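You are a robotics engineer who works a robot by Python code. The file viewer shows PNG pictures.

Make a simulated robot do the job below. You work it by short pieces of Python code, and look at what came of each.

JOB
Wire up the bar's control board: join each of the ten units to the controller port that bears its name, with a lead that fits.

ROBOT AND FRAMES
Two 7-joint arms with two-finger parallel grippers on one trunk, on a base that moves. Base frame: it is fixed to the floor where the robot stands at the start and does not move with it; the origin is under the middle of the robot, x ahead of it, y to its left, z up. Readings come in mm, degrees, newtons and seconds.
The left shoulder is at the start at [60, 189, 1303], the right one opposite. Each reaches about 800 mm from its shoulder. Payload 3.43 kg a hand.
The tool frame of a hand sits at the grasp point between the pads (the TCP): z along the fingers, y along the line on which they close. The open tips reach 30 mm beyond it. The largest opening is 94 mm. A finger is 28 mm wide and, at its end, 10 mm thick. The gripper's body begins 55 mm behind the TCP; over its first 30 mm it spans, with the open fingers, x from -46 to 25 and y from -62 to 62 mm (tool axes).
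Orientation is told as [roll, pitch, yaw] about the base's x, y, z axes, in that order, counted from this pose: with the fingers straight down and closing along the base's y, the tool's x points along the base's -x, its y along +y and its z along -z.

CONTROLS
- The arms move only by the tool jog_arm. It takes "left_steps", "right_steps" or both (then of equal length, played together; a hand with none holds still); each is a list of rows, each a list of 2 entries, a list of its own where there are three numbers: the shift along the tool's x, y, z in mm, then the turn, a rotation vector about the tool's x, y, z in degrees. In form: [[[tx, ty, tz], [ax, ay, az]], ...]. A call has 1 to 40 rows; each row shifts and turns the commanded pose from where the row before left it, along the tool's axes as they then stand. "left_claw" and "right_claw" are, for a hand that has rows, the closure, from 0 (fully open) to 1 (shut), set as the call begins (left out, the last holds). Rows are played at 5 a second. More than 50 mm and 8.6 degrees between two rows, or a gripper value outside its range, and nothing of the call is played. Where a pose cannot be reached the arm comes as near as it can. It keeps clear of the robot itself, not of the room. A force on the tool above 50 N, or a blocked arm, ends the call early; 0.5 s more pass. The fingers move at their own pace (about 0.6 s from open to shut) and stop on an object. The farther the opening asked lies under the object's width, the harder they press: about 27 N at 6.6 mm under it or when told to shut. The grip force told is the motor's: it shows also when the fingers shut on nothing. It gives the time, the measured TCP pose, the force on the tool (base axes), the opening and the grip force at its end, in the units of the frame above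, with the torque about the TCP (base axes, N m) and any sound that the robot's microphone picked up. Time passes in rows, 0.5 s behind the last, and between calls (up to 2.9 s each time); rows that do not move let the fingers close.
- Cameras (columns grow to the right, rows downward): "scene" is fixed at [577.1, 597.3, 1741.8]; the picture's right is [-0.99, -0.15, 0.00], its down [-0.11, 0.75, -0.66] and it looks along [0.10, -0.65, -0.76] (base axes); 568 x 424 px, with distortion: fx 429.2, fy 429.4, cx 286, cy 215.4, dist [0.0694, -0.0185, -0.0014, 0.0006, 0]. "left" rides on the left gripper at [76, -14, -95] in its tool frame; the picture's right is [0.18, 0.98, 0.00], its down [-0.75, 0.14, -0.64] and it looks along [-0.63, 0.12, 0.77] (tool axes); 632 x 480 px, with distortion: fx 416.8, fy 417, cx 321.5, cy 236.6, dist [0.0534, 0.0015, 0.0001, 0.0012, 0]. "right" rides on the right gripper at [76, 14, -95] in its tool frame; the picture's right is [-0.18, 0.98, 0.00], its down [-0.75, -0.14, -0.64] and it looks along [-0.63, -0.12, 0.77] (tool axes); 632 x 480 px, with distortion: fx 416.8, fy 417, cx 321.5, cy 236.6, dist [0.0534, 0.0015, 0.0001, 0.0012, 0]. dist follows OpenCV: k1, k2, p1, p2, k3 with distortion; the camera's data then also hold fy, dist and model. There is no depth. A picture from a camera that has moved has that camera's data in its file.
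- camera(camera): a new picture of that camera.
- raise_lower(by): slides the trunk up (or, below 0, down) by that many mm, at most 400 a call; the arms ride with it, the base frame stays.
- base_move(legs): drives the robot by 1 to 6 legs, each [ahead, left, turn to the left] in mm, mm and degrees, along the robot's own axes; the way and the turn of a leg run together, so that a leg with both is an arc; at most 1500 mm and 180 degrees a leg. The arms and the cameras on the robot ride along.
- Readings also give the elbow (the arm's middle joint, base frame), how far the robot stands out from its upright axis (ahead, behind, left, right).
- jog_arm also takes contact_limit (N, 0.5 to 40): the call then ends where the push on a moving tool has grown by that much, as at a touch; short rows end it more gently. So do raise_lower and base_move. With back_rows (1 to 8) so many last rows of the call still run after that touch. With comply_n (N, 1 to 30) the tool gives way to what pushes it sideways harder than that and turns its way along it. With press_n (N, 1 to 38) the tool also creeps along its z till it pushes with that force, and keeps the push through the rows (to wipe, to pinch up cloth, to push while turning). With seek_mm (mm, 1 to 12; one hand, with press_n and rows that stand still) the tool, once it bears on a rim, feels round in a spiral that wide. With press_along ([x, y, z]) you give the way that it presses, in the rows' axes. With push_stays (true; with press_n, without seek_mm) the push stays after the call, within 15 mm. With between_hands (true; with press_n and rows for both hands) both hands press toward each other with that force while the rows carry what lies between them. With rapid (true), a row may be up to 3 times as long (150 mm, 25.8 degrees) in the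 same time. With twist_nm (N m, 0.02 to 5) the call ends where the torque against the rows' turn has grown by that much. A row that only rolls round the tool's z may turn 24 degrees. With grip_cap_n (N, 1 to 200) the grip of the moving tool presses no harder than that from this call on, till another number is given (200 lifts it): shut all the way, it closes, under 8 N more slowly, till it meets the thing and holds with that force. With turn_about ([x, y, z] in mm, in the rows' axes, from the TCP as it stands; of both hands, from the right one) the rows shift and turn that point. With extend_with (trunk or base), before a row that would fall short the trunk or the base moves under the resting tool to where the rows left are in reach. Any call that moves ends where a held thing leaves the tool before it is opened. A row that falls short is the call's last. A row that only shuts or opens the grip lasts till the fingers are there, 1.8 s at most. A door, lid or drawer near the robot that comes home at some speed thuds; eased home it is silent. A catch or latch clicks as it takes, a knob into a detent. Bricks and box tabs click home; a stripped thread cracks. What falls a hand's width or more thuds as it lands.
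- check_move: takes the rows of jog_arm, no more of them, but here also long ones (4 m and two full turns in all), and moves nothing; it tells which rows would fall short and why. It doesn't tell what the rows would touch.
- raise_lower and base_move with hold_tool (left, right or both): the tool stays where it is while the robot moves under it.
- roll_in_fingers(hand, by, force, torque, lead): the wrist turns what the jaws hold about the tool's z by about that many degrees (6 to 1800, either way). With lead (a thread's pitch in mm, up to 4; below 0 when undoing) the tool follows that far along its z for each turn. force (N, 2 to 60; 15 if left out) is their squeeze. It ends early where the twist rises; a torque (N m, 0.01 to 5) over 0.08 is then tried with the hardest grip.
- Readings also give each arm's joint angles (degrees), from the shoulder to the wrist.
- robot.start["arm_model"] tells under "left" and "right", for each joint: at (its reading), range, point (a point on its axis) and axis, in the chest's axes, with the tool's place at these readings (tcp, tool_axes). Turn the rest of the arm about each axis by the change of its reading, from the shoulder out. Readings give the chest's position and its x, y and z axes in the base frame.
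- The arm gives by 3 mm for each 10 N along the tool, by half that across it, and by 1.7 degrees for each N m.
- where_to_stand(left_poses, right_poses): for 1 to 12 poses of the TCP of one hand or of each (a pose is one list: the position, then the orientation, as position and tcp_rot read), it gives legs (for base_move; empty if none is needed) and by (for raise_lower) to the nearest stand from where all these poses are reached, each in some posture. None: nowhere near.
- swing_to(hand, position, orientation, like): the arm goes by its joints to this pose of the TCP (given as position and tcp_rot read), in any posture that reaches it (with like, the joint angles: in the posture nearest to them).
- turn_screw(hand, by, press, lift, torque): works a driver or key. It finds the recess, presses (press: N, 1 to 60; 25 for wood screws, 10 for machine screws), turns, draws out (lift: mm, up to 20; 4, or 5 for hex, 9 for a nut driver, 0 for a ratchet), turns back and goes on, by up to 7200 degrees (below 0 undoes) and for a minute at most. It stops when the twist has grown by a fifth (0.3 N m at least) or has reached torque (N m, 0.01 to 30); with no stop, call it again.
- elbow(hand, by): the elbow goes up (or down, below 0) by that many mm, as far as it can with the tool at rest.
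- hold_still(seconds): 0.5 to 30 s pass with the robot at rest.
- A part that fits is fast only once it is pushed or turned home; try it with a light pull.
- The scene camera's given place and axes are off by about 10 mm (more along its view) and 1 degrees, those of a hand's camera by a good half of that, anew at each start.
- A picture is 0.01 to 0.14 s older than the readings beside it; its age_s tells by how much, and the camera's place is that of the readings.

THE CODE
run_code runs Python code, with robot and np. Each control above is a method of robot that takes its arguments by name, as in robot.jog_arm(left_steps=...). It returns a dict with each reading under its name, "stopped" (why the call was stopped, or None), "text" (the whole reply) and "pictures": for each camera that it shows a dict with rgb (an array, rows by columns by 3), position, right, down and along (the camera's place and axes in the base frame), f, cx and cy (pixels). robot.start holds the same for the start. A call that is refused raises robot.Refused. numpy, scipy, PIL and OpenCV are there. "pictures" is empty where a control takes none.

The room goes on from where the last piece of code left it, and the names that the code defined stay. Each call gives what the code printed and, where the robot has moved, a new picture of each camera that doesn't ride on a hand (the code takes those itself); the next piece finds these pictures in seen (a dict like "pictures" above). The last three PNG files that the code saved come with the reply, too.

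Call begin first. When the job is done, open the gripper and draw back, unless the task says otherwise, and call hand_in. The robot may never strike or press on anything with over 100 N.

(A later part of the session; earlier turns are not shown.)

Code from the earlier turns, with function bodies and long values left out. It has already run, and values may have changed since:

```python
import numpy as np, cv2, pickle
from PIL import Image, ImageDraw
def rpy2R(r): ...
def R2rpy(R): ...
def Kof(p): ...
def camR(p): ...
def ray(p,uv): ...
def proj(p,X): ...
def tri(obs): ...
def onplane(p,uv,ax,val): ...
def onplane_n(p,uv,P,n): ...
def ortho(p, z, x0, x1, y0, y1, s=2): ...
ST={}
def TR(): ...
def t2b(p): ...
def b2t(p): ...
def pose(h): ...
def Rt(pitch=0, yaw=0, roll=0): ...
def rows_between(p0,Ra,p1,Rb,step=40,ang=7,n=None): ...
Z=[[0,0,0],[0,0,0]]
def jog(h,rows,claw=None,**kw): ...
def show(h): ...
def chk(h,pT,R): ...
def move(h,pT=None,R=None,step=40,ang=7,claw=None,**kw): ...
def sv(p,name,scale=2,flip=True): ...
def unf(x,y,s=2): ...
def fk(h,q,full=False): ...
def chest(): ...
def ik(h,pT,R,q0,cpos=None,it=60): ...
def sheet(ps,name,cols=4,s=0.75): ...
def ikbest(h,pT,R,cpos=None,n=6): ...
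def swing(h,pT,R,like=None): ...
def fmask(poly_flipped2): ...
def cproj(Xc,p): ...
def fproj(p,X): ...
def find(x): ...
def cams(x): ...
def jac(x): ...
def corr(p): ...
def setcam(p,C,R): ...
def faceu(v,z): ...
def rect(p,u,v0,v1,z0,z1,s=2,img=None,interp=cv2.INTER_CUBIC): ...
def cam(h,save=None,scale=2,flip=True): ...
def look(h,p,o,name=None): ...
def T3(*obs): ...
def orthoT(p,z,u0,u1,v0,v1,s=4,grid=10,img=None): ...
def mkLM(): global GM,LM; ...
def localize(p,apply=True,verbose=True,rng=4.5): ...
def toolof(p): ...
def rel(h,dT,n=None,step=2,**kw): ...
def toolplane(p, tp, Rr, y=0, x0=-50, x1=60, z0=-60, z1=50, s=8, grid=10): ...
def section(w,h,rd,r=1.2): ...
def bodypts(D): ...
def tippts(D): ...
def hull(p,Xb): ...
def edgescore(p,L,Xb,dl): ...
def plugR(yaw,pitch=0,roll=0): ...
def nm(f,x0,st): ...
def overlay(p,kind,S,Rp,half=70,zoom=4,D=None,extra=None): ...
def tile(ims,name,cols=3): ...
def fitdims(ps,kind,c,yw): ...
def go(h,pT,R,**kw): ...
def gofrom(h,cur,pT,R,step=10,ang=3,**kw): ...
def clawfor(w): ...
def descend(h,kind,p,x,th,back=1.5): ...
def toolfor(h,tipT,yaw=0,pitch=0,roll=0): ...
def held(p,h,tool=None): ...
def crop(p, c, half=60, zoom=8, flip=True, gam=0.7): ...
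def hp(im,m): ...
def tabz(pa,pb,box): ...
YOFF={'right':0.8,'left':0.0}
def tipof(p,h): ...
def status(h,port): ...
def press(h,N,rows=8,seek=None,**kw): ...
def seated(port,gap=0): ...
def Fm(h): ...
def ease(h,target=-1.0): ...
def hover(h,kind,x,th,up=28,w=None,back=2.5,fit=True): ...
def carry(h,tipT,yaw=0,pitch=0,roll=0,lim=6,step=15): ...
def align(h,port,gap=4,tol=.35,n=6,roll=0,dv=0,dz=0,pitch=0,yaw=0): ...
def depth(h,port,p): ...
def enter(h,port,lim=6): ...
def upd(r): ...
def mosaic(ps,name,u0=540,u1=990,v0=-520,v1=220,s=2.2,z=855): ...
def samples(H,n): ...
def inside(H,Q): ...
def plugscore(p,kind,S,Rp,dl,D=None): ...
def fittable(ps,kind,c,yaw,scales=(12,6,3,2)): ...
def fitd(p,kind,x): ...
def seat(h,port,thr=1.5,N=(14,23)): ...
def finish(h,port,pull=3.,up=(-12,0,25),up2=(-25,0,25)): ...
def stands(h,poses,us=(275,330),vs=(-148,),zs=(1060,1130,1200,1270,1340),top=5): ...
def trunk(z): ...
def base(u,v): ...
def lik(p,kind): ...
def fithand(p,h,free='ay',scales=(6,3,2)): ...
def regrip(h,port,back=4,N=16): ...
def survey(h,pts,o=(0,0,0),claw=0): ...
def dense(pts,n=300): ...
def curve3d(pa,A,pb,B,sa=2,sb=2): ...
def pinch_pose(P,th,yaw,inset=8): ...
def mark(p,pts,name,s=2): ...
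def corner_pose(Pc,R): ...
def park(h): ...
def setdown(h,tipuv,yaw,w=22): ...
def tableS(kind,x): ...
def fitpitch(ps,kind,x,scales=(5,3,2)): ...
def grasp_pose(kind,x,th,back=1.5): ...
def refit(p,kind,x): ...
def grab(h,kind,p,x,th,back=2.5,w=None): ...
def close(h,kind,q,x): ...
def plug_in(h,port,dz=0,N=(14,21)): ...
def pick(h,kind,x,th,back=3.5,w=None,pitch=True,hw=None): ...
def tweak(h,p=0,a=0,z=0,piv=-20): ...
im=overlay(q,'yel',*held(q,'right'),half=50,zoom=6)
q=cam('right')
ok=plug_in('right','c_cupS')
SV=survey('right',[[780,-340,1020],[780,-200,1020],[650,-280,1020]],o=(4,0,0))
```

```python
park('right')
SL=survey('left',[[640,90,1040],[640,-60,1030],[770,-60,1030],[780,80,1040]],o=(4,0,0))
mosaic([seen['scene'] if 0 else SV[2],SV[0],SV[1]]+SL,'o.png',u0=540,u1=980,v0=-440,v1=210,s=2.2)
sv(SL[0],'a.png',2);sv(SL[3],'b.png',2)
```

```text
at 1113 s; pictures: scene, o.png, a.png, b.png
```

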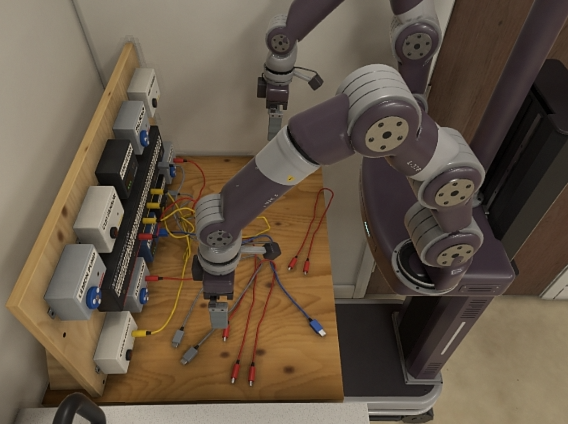

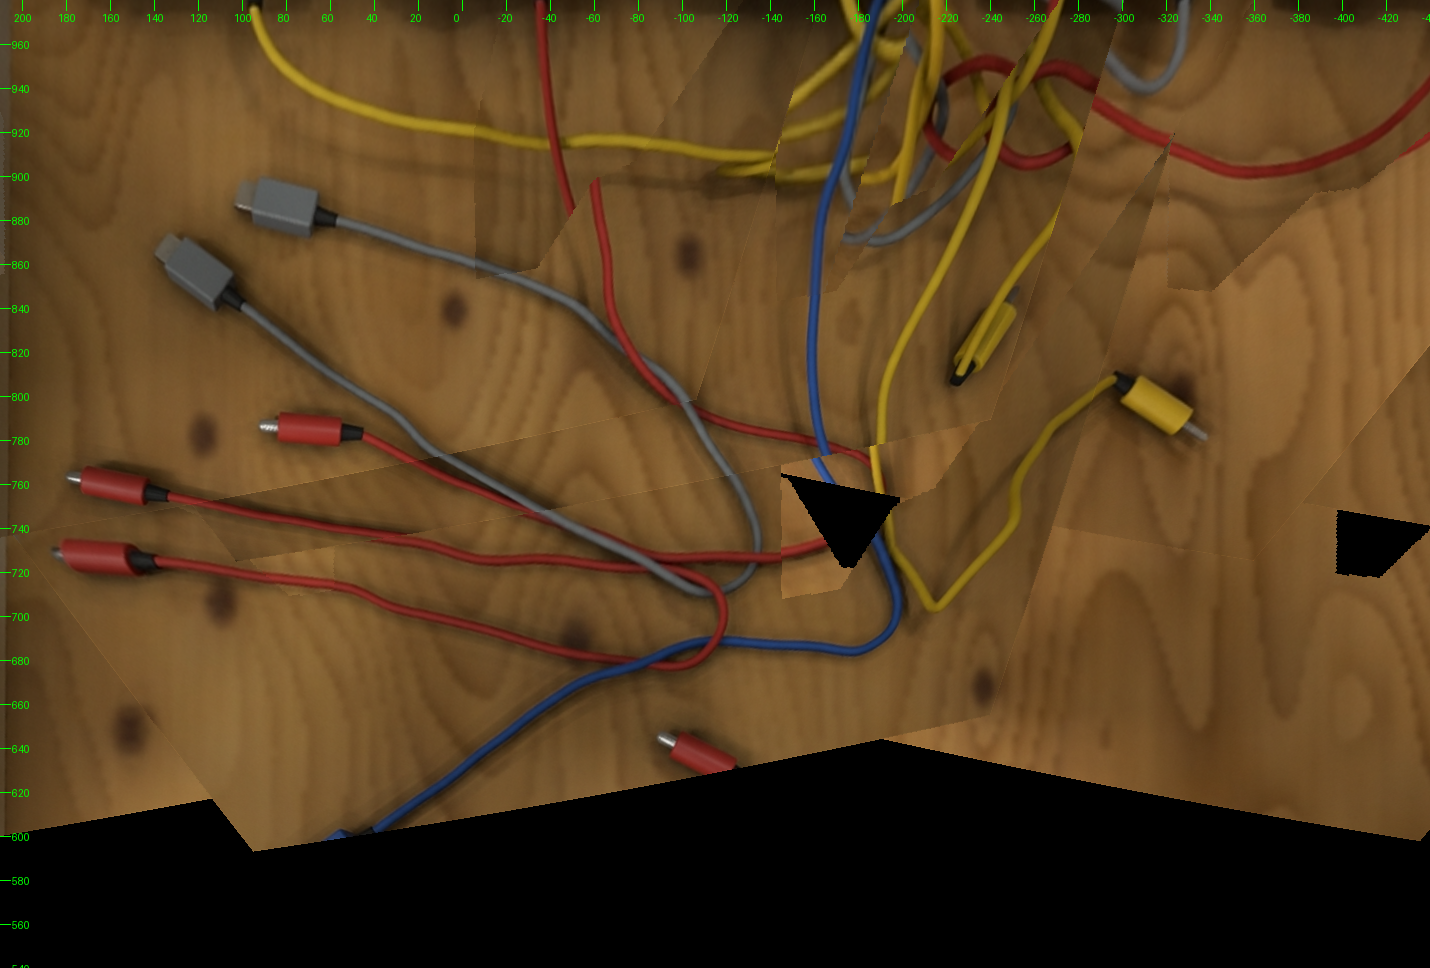

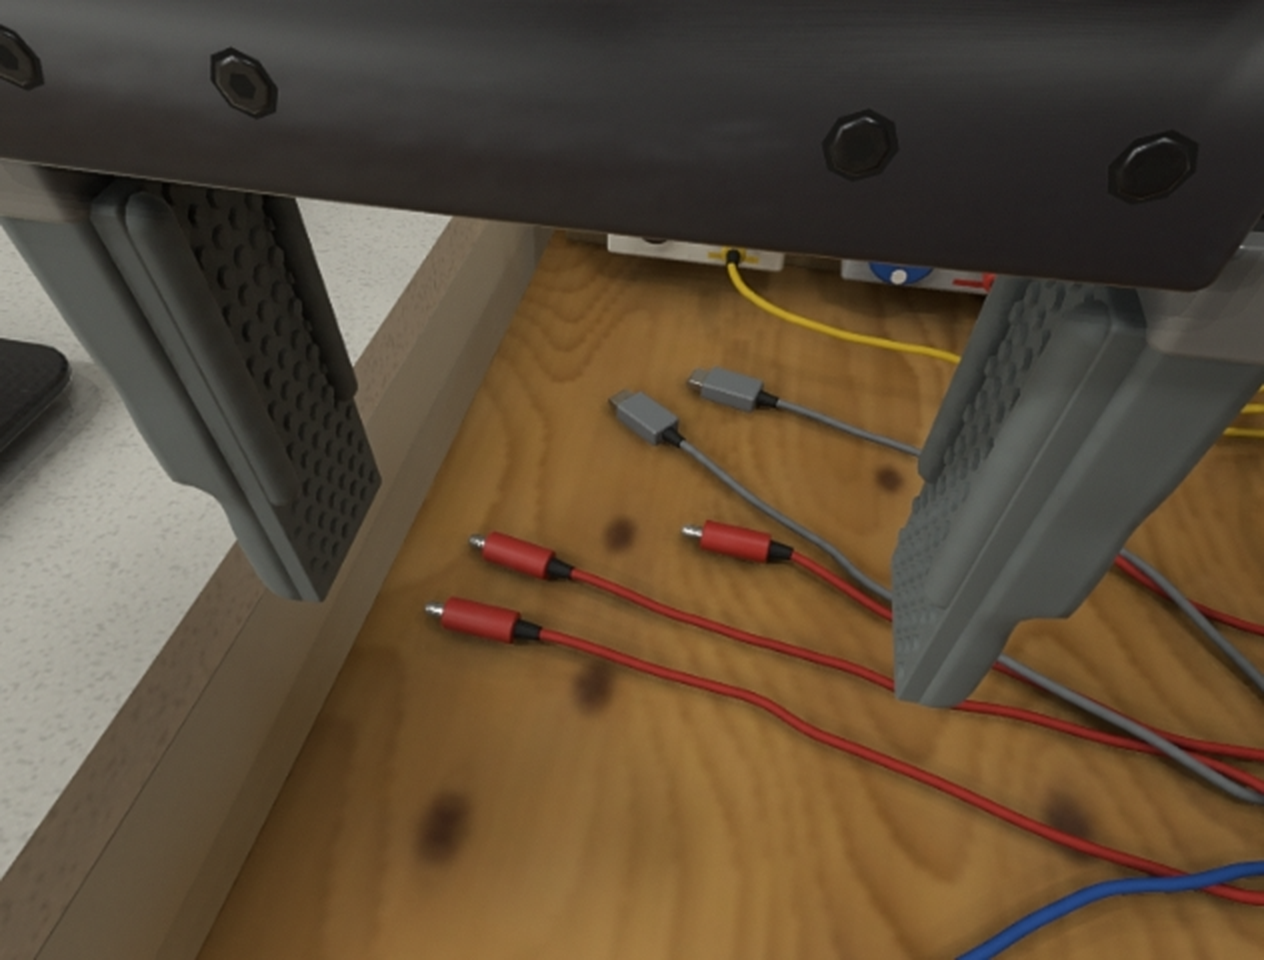

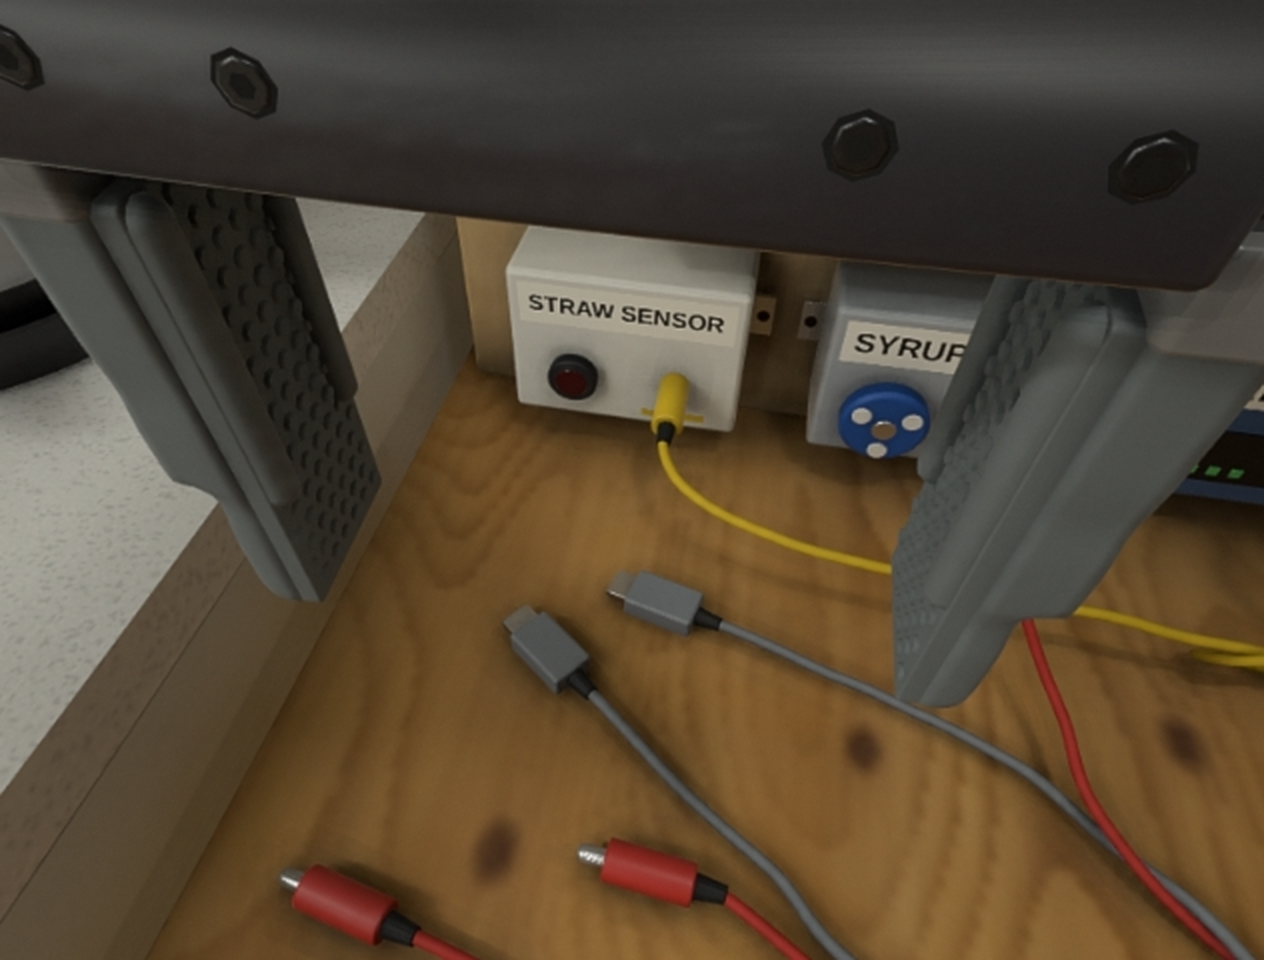

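```python
A=survey('left',[[660,-110,950]],o=(0,0,0))[0];B=survey('left',[[690,-90,950]],o=(0,-70,0))[0]
sv(A,'a.png',2);sv(B,'b.png',2)
for th in(-35,-25,25,35):
    R=Rt(th,0);g=np.array([700,-119,851])-b2t(R@[14*np.sign(th),0,30]);print(th,ikbest('left',g,R))
for z in(1150,1200,1230):
    for th in (20,35): print(z,th,ikbest('left',[700,60,z],Rt(th,0)))
```

```text
-35 None
-25 (array([-19.36,  42.51,  26.89,  83.23,  10.46,  51.51,  11.32]), np.float64(3.4875072117410326))
25 (array([-31.95, -13.51,  93.  ,  76.58, -79.75,  13.22, 109.2 ]), np.float64(2.0))
35 (array([ -36.7 ,  -11.58,   91.57,   84.43, -122.77,   24.21,  156.85]), np.float64(3.4262183123886985))
1150 20 (array([  8.92, -15.52,  18.55, 120.58,   4.97,  36.69, -12.13]), np.float64(2.480870082620024))
1150 35 (array([ 10.98, -15.72,   8.3 , 138.25,  23.06,  15.84, -31.09]), np.float64(2.2756653240555416))
1200 20 (array([  8.93, -15.25,  11.62, 116.9 ,   4.06,  47.  , -10.92]), np.float64(2.7515114097906768))
1200 35 (array([ 10.99, -15.76,  -0.83, 135.57,  13.57,  27.13, -20.94]), np.float64(2.237514143229248))
1230 20 (array([  8.93, -14.31,   7.48, 114.06,   3.71,  53.  , -10.38]), np.float64(2.0))
1230 35 (array([ 11.  , -15.52,  -4.93, 132.57,  11.08,  33.84, -18.06]), np.float64(2.4804644149795703))
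at 1118 s; pictures: scene, a.png, b.png
```

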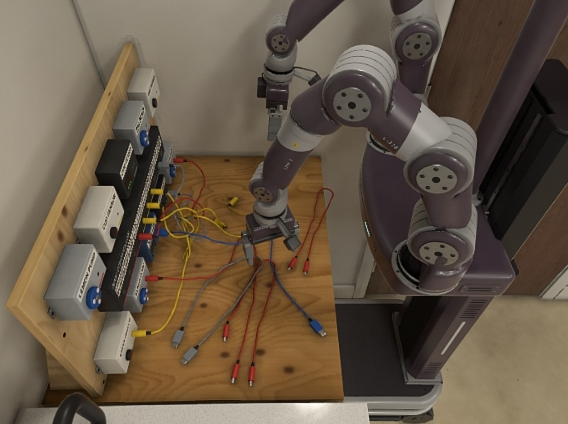

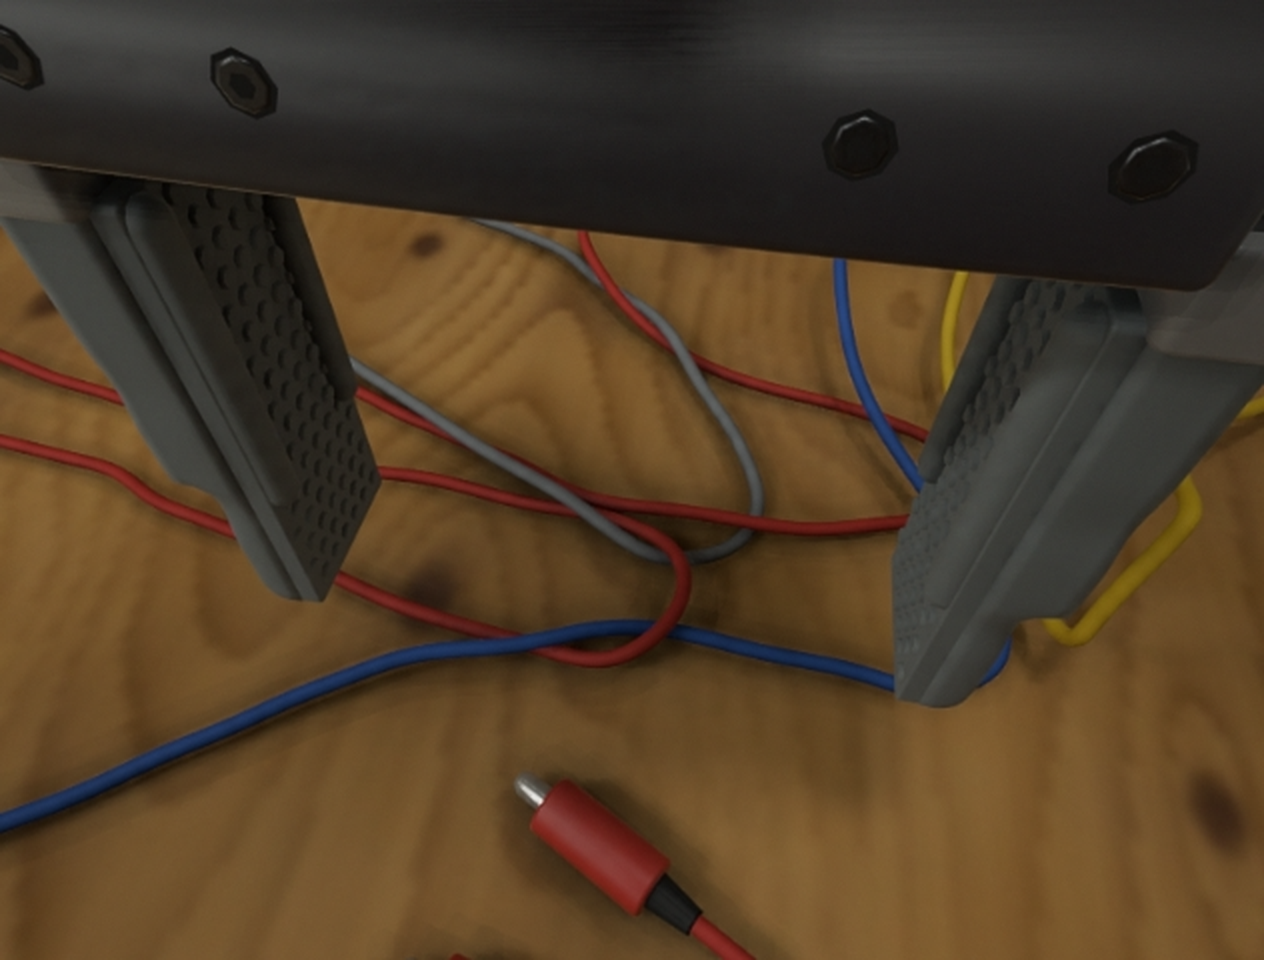

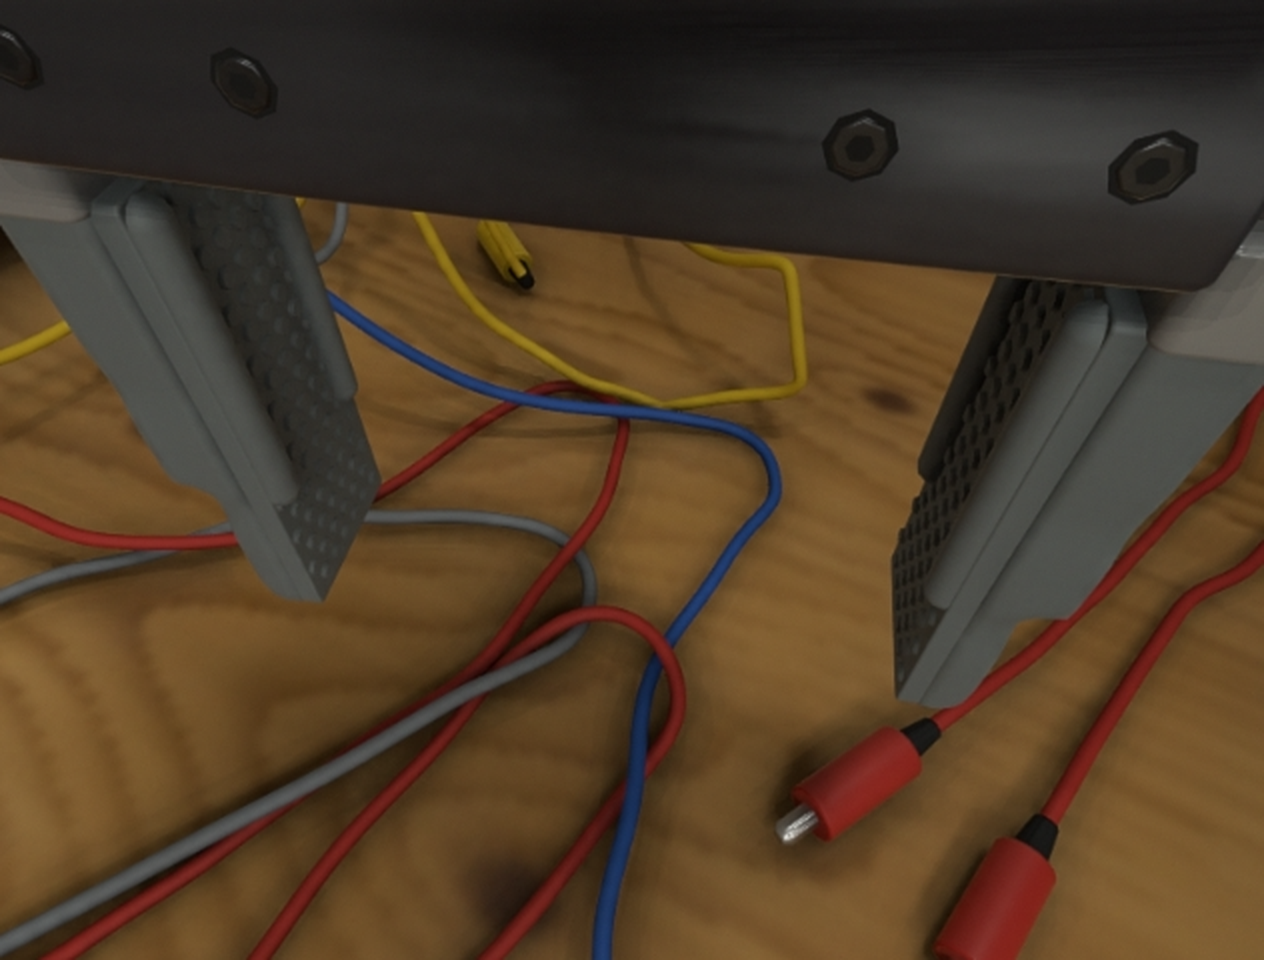

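```python
print('red2');curve3d(A,[(620,520),(660,538),(682,565),(683,595),(665,627),(635,652),(600,660),(560,653)],B,[(500,665),(540,637),(580,617),(615,613),(650,632),(675,670),(678,715),(660,755),(635,790)])
print('gray');curve3d(A,[(610,530),(650,552),(710,555),(745,535)],B,[(480,683),(530,660),(570,637),(590,605),(588,570),(565,540)])
print('blue');curve3d(A,[(560,636),(610,628),(700,638),(760,651)],B,[(632,800),(638,740),(645,690),(665,645),(700,600),(735,545)])
```

```text
red2
(620, 520) [([694.0, -102.0, 891.0], np.float64(-0.0))]
(660, 538) [([732.0, -107.0, 833.0], np.float64(0.0)), ([703.0, -110.0, 874.0], np.float64(-0.1))]
(682, 565) [([703.0, -116.0, 864.0], np.float64(-0.2))]
(683, 595) [([697.0, -117.0, 860.0], np.float64(-0.2))]
(665, 627) [([689.0, -114.0, 857.0], np.float64(-0.3))]
(635, 652) [([682.0, -108.0, 853.0], np.float64(-0.2))]
(600, 660) [([681.0, -99.0, 849.0], np.float64(-0.1))]
(560, 653) [([682.0, -88.0, 847.0], np.float64(-0.0))]
gray
(610, 530) [([734.0, -92.0, 833.0], np.float64(-3.6))]
(650, 552) [([747.0, -102.0, 804.0], np.float64(-1.3))]
(710, 555) [([718.0, -122.0, 849.0], np.float64(0.1))]
(745, 535) [([725.0, -131.0, 851.0], np.float64(0.1))]
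blue
(560, 636) [([684.0, -88.0, 852.0], np.float64(0.0))]
(610, 628) [([689.0, -100.0, 850.0], np.float64(0.2))]
(700, 638) [([695.0, -123.0, 842.0], np.float64(0.0))]
(760, 651) [([694.0, -139.0, 843.0], np.float64(0.0))]
at 1118 s; pictures: none, as the robot has not moved
```

```python
P=b2t(onplane(A,unf(684,583),2,858)) if 0 else None
def ptz(p,uv,z):
    o,d=ray(p,unf(*uv));return b2t(o+d*(z-o[2])/d[2])
print(ptz(A,(684,583),858),ptz(B,(607,613),858),ptz(A,(700,557),852),ptz(A,(685,634),852))
R=Rt(-18,-3);Pc=np.array([705,-118,850.5]);g=Pc-b2t(R@[-14,YOFF['left'],30])
go('left',g+[0,0,60],R,claw=clawfor(11));go('left',g+[0,0,18],R,step=10);jog('left',[Z]);p=cam('left');tp,Rr=toolof(p)
print(b2t(tp+Rr@[-14,YOFF['left'],30]));c=b2t(tp+Rr@[-14,YOFF['left'],30]);mark(p,[[c[0],c[1],851],[c[0]-8,c[1],858],[c[0]-16,c[1],858]],'h.png',2);show('left')
```

```text
[ 701.53 -116.92  858.  ] [ 709.38 -117.25  858.  ] [ 714.49 -119.88  852.  ] [ 690.29 -119.07  852.  ]
[ 703.59 -117.58  867.02]
left T [ 699.47 -119.8   899.6 ] rpyT [ 0.1 18.2 -3.3] F [0.39 0.55 0.3 ] w 10.7 g 0.1 j [-21.1, 38.0, 23.1, 92.8, 7.8, 43.6, 11.5] t 1121.6
at 1122 s; pictures: scene, h.png
```

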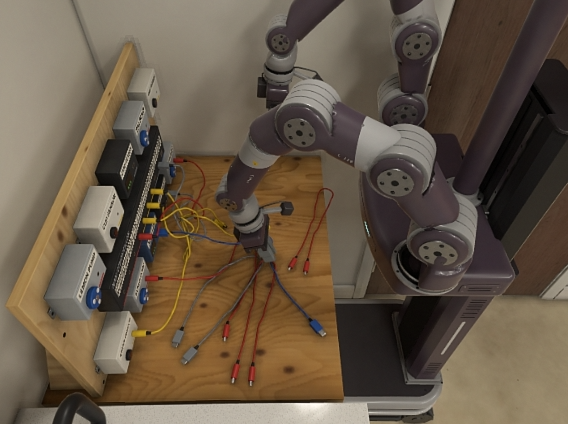

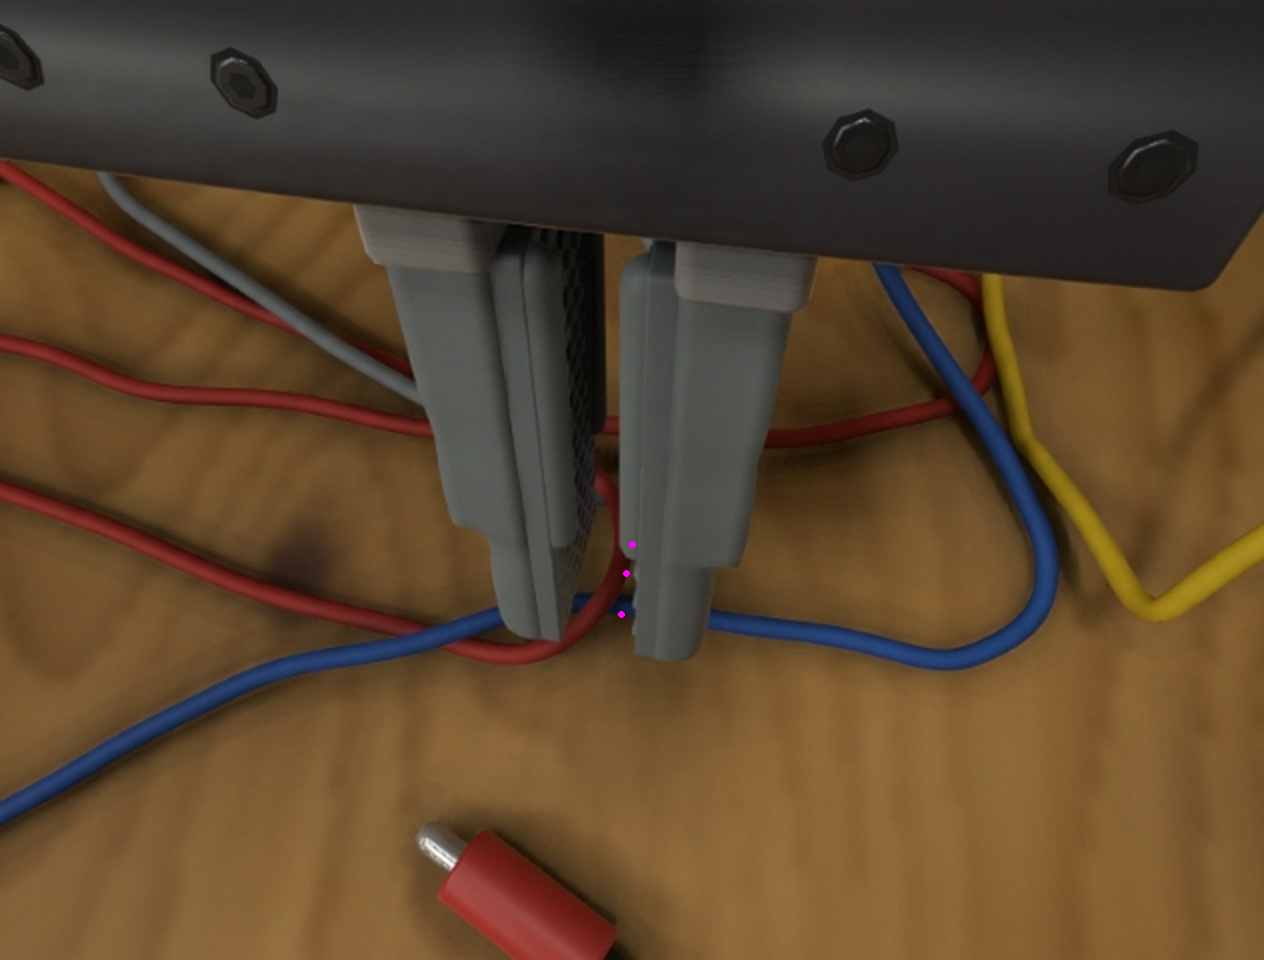

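```python
rel('left',[3,2.5,0],n=1);r=rel('left',[0,0,-21],step=1,contact_limit=2.5);q=cam('left');tp,Rr=toolof(q);print(b2t(tp+Rr@[-14,YOFF['left'],30]));sv(q,'a.png',1.5)
jog('left',[Z]*4,claw=1);print(ST['left_width'])
rel('left',[0,5,30],step=5,contact_limit=3);q=cam('left');sv(q,'h.png',1.5);show('left')
```

```text
STOPPED: stopped in row 21 (left hand): the force on the tool changed by as much as was asked; the commanded pose now lies on the row's line, as far along as the tool got
[ 707.09 -116.09  850.68]
2.8
left T [ 702.34 -112.56  914.2 ] rpyT [ 0.1 18.2 -3.3] F [ 0.83 -0.54 -0.8 ] w 3.4 g 27.5 j [-20.2, 36.3, 22.7, 93.5, 7.2, 45.3, 11.3] t 1130.2
at 1130 s; pictures: scene, a.png, h.png
```

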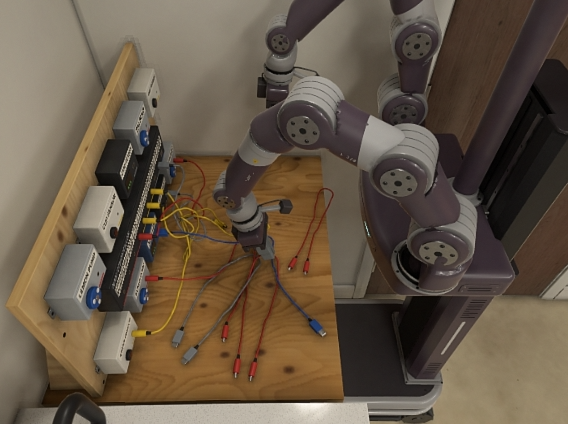

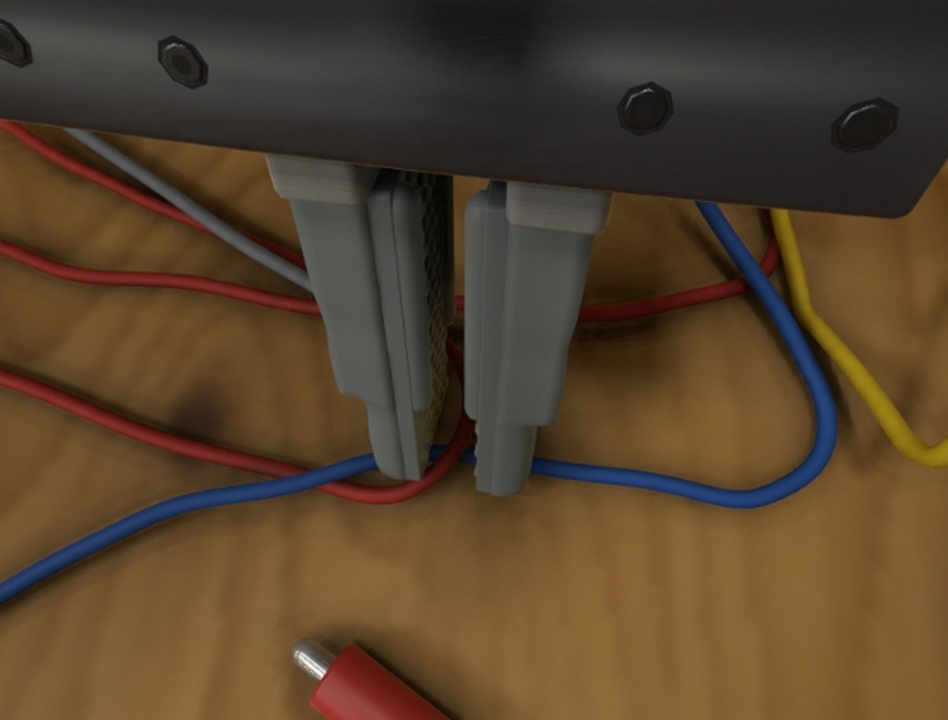

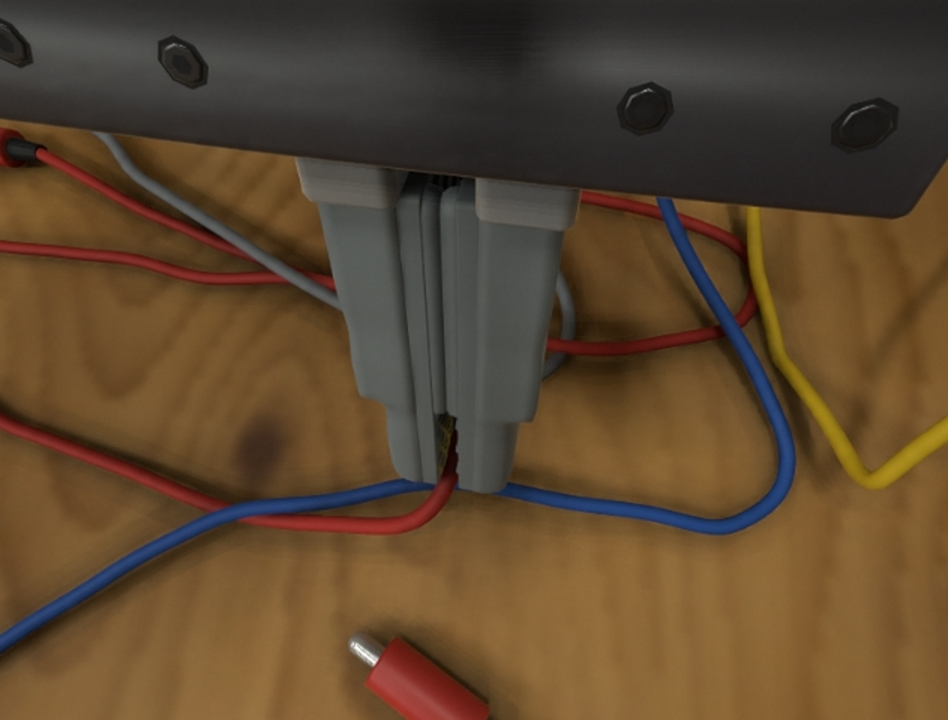

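```python
go('right',[700,-330,1040],Rt(22,75),claw=0);jog('right',[Z])
ps=[]
for pt,th in(([705,-85,985],-8),([710,-40,1050],3),([712,10,1110],12)):
    go('left',pt,Rt(th,-3),step=8,ang=3,contact_limit=3);jog('left',[Z]);print(b2t(ST['left_force']),ST['left_width']);ps.append(cam('right'))
sheet(ps,'a.png',cols=2,s=1.1);sv(cam('left'),'h.png',1.5)
```

```text
[-0.19  0.74 -0.9 ] 3.4
[ 0.2  -0.03  0.1 ] 2.8
[-0.23 -0.17 -0.1 ] 2.8
at 1147 s; pictures: scene, a.png, h.png
```

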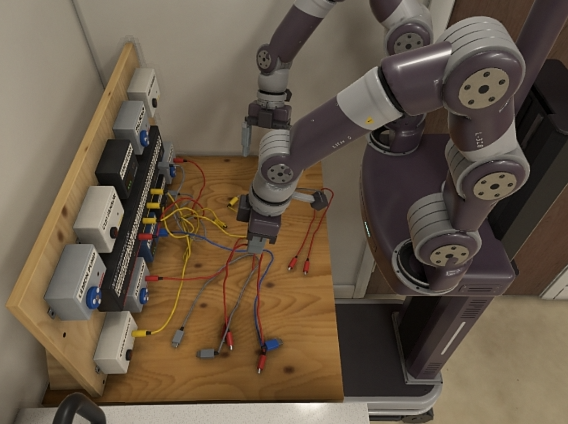

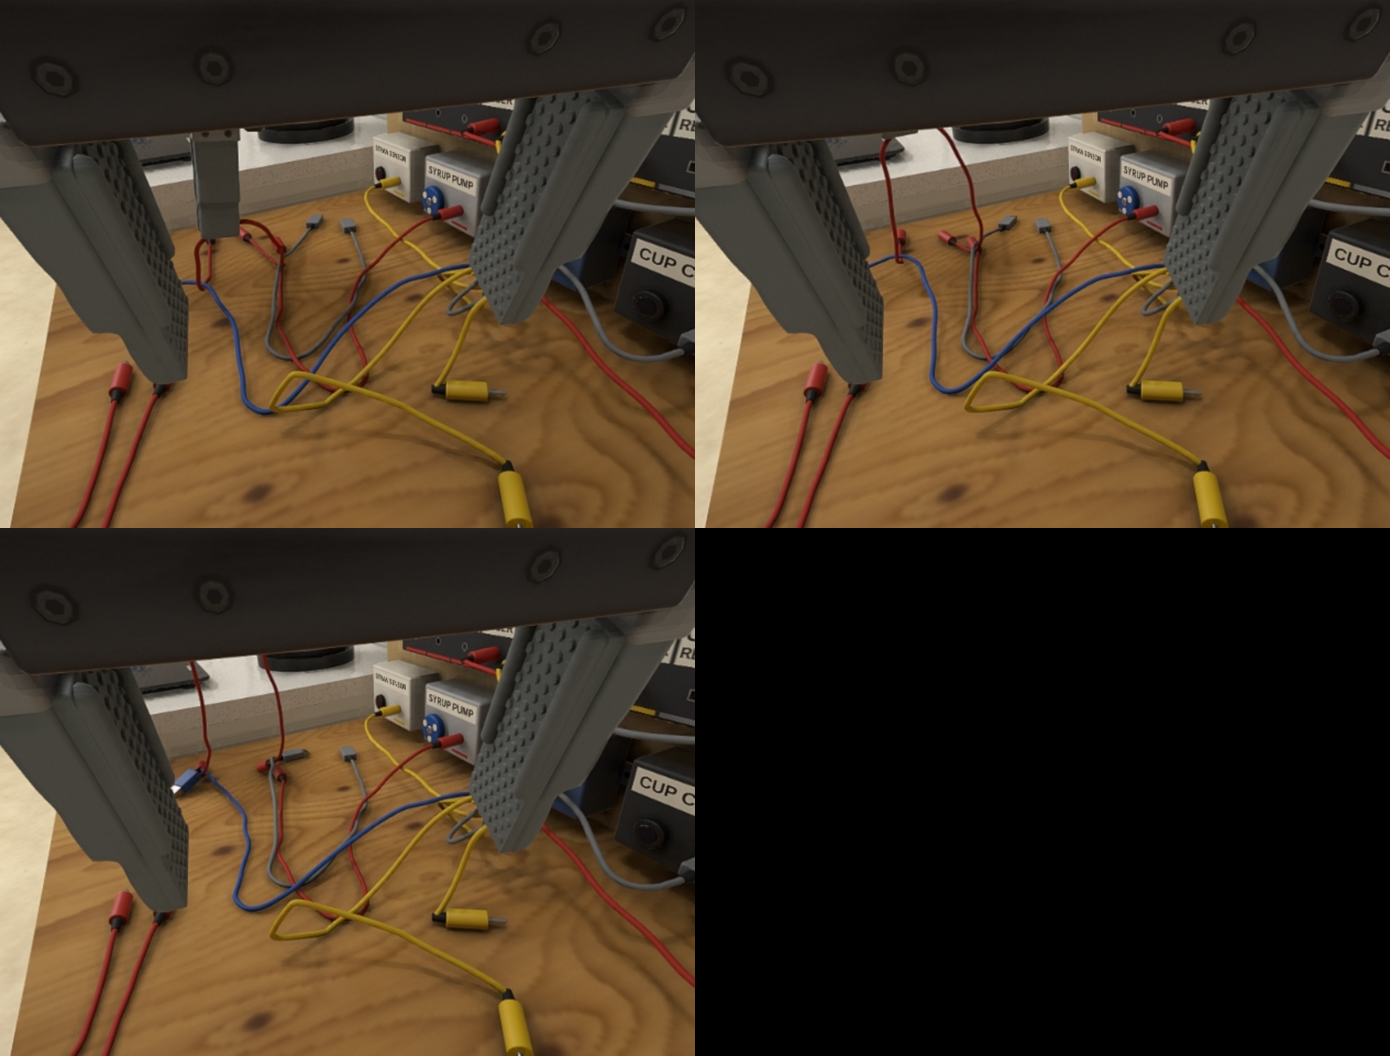

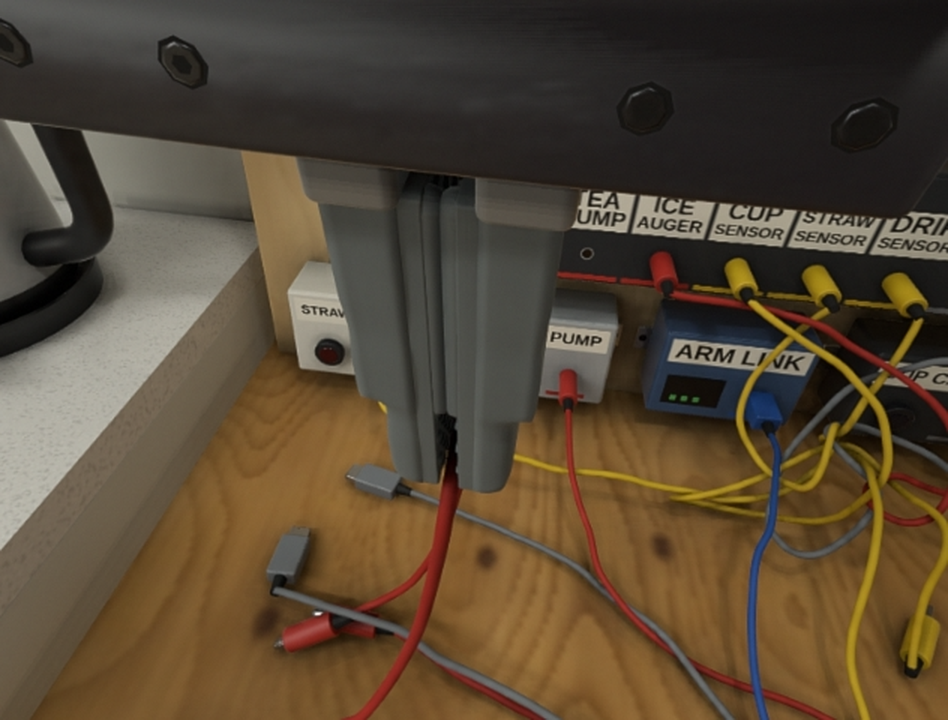

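```python
go('right',[690,-200,1000],Rt(20,85));go('right',[700,-70,965],Rt(15,88),step=20);jog('right',[Z]);p=cam('right');sv(p,'h.png',2)
Image.fromarray(seen['scene']['rgb']).crop((160,290,320,400)).resize((1120,770),Image.BICUBIC).save('a.png')
```

```text
at 1151 s; pictures: scene, h.png, a.png
```

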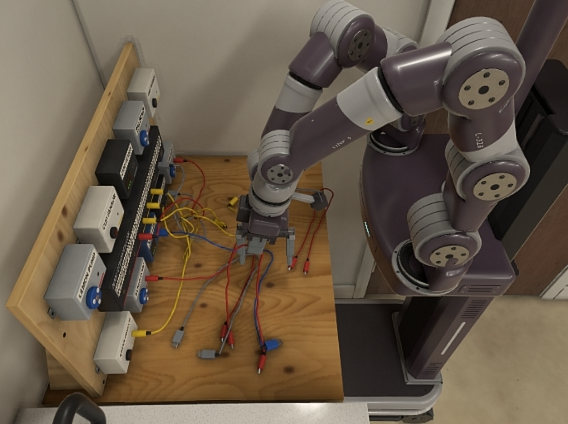

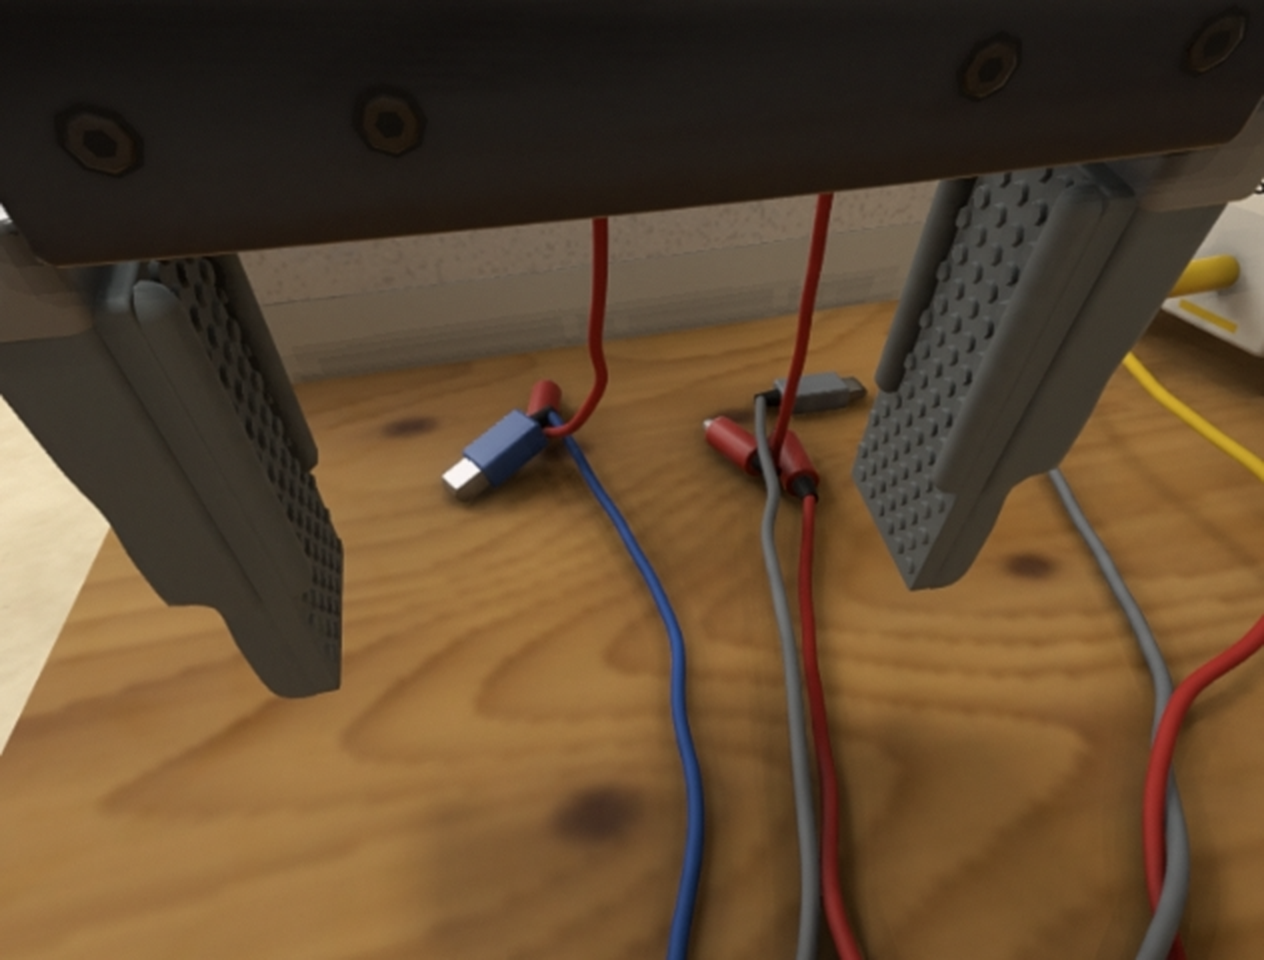

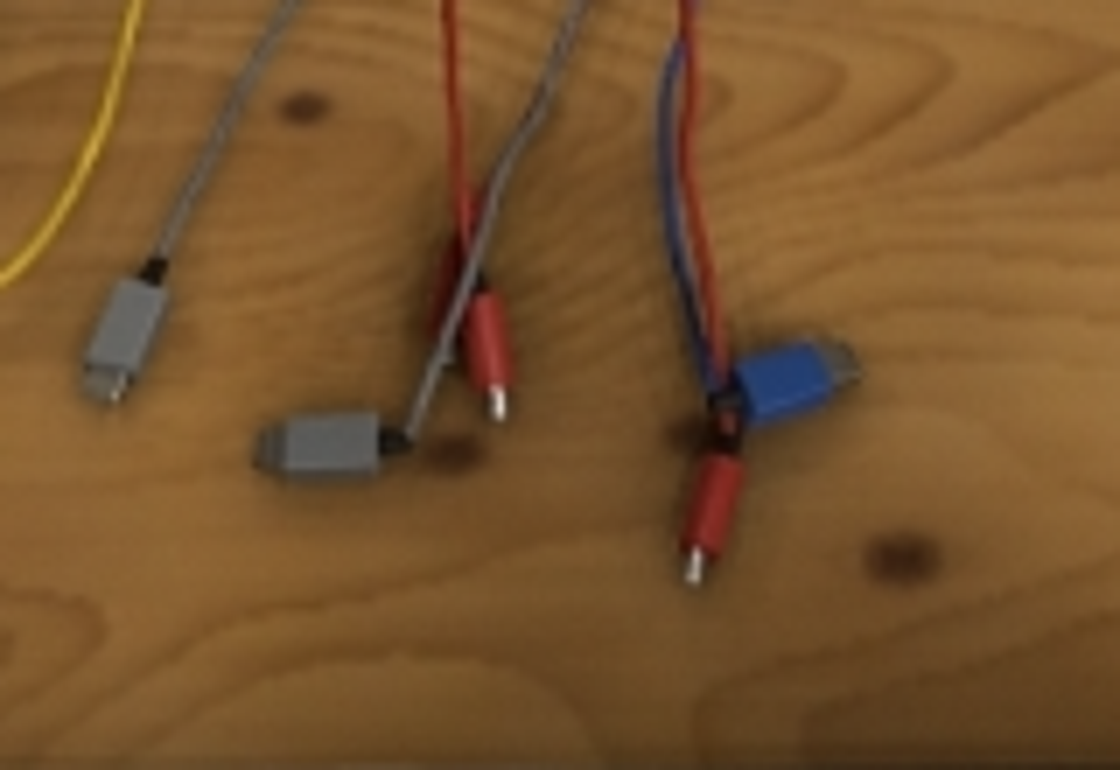

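```python
ps=[]
for pt,th in(([700,70,1130],16),([705,100,1160],20),([710,105,1190],24),([712,105,1220],28)):
    go('left',pt,Rt(th,-3),step=6,ang=3,contact_limit=3);jog('left',[Z]);print(b2t(ST['left_force']),ST['left_width']);ps.append(cam('right'))
tile([crop(p_,(320,200),half=115,zoom=3) for p_ in ps],'a.png',cols=2)
```

```text
[ 0.62  0.1  -0.7 ] 2.8
[ 0.24 -1.05 -0.2 ] 2.8
[ 0.02 -0.51 -0.1 ] 2.8
[ 0.42  0.74 -1.  ] 2.8
at 1162 s; pictures: scene, a.png
```

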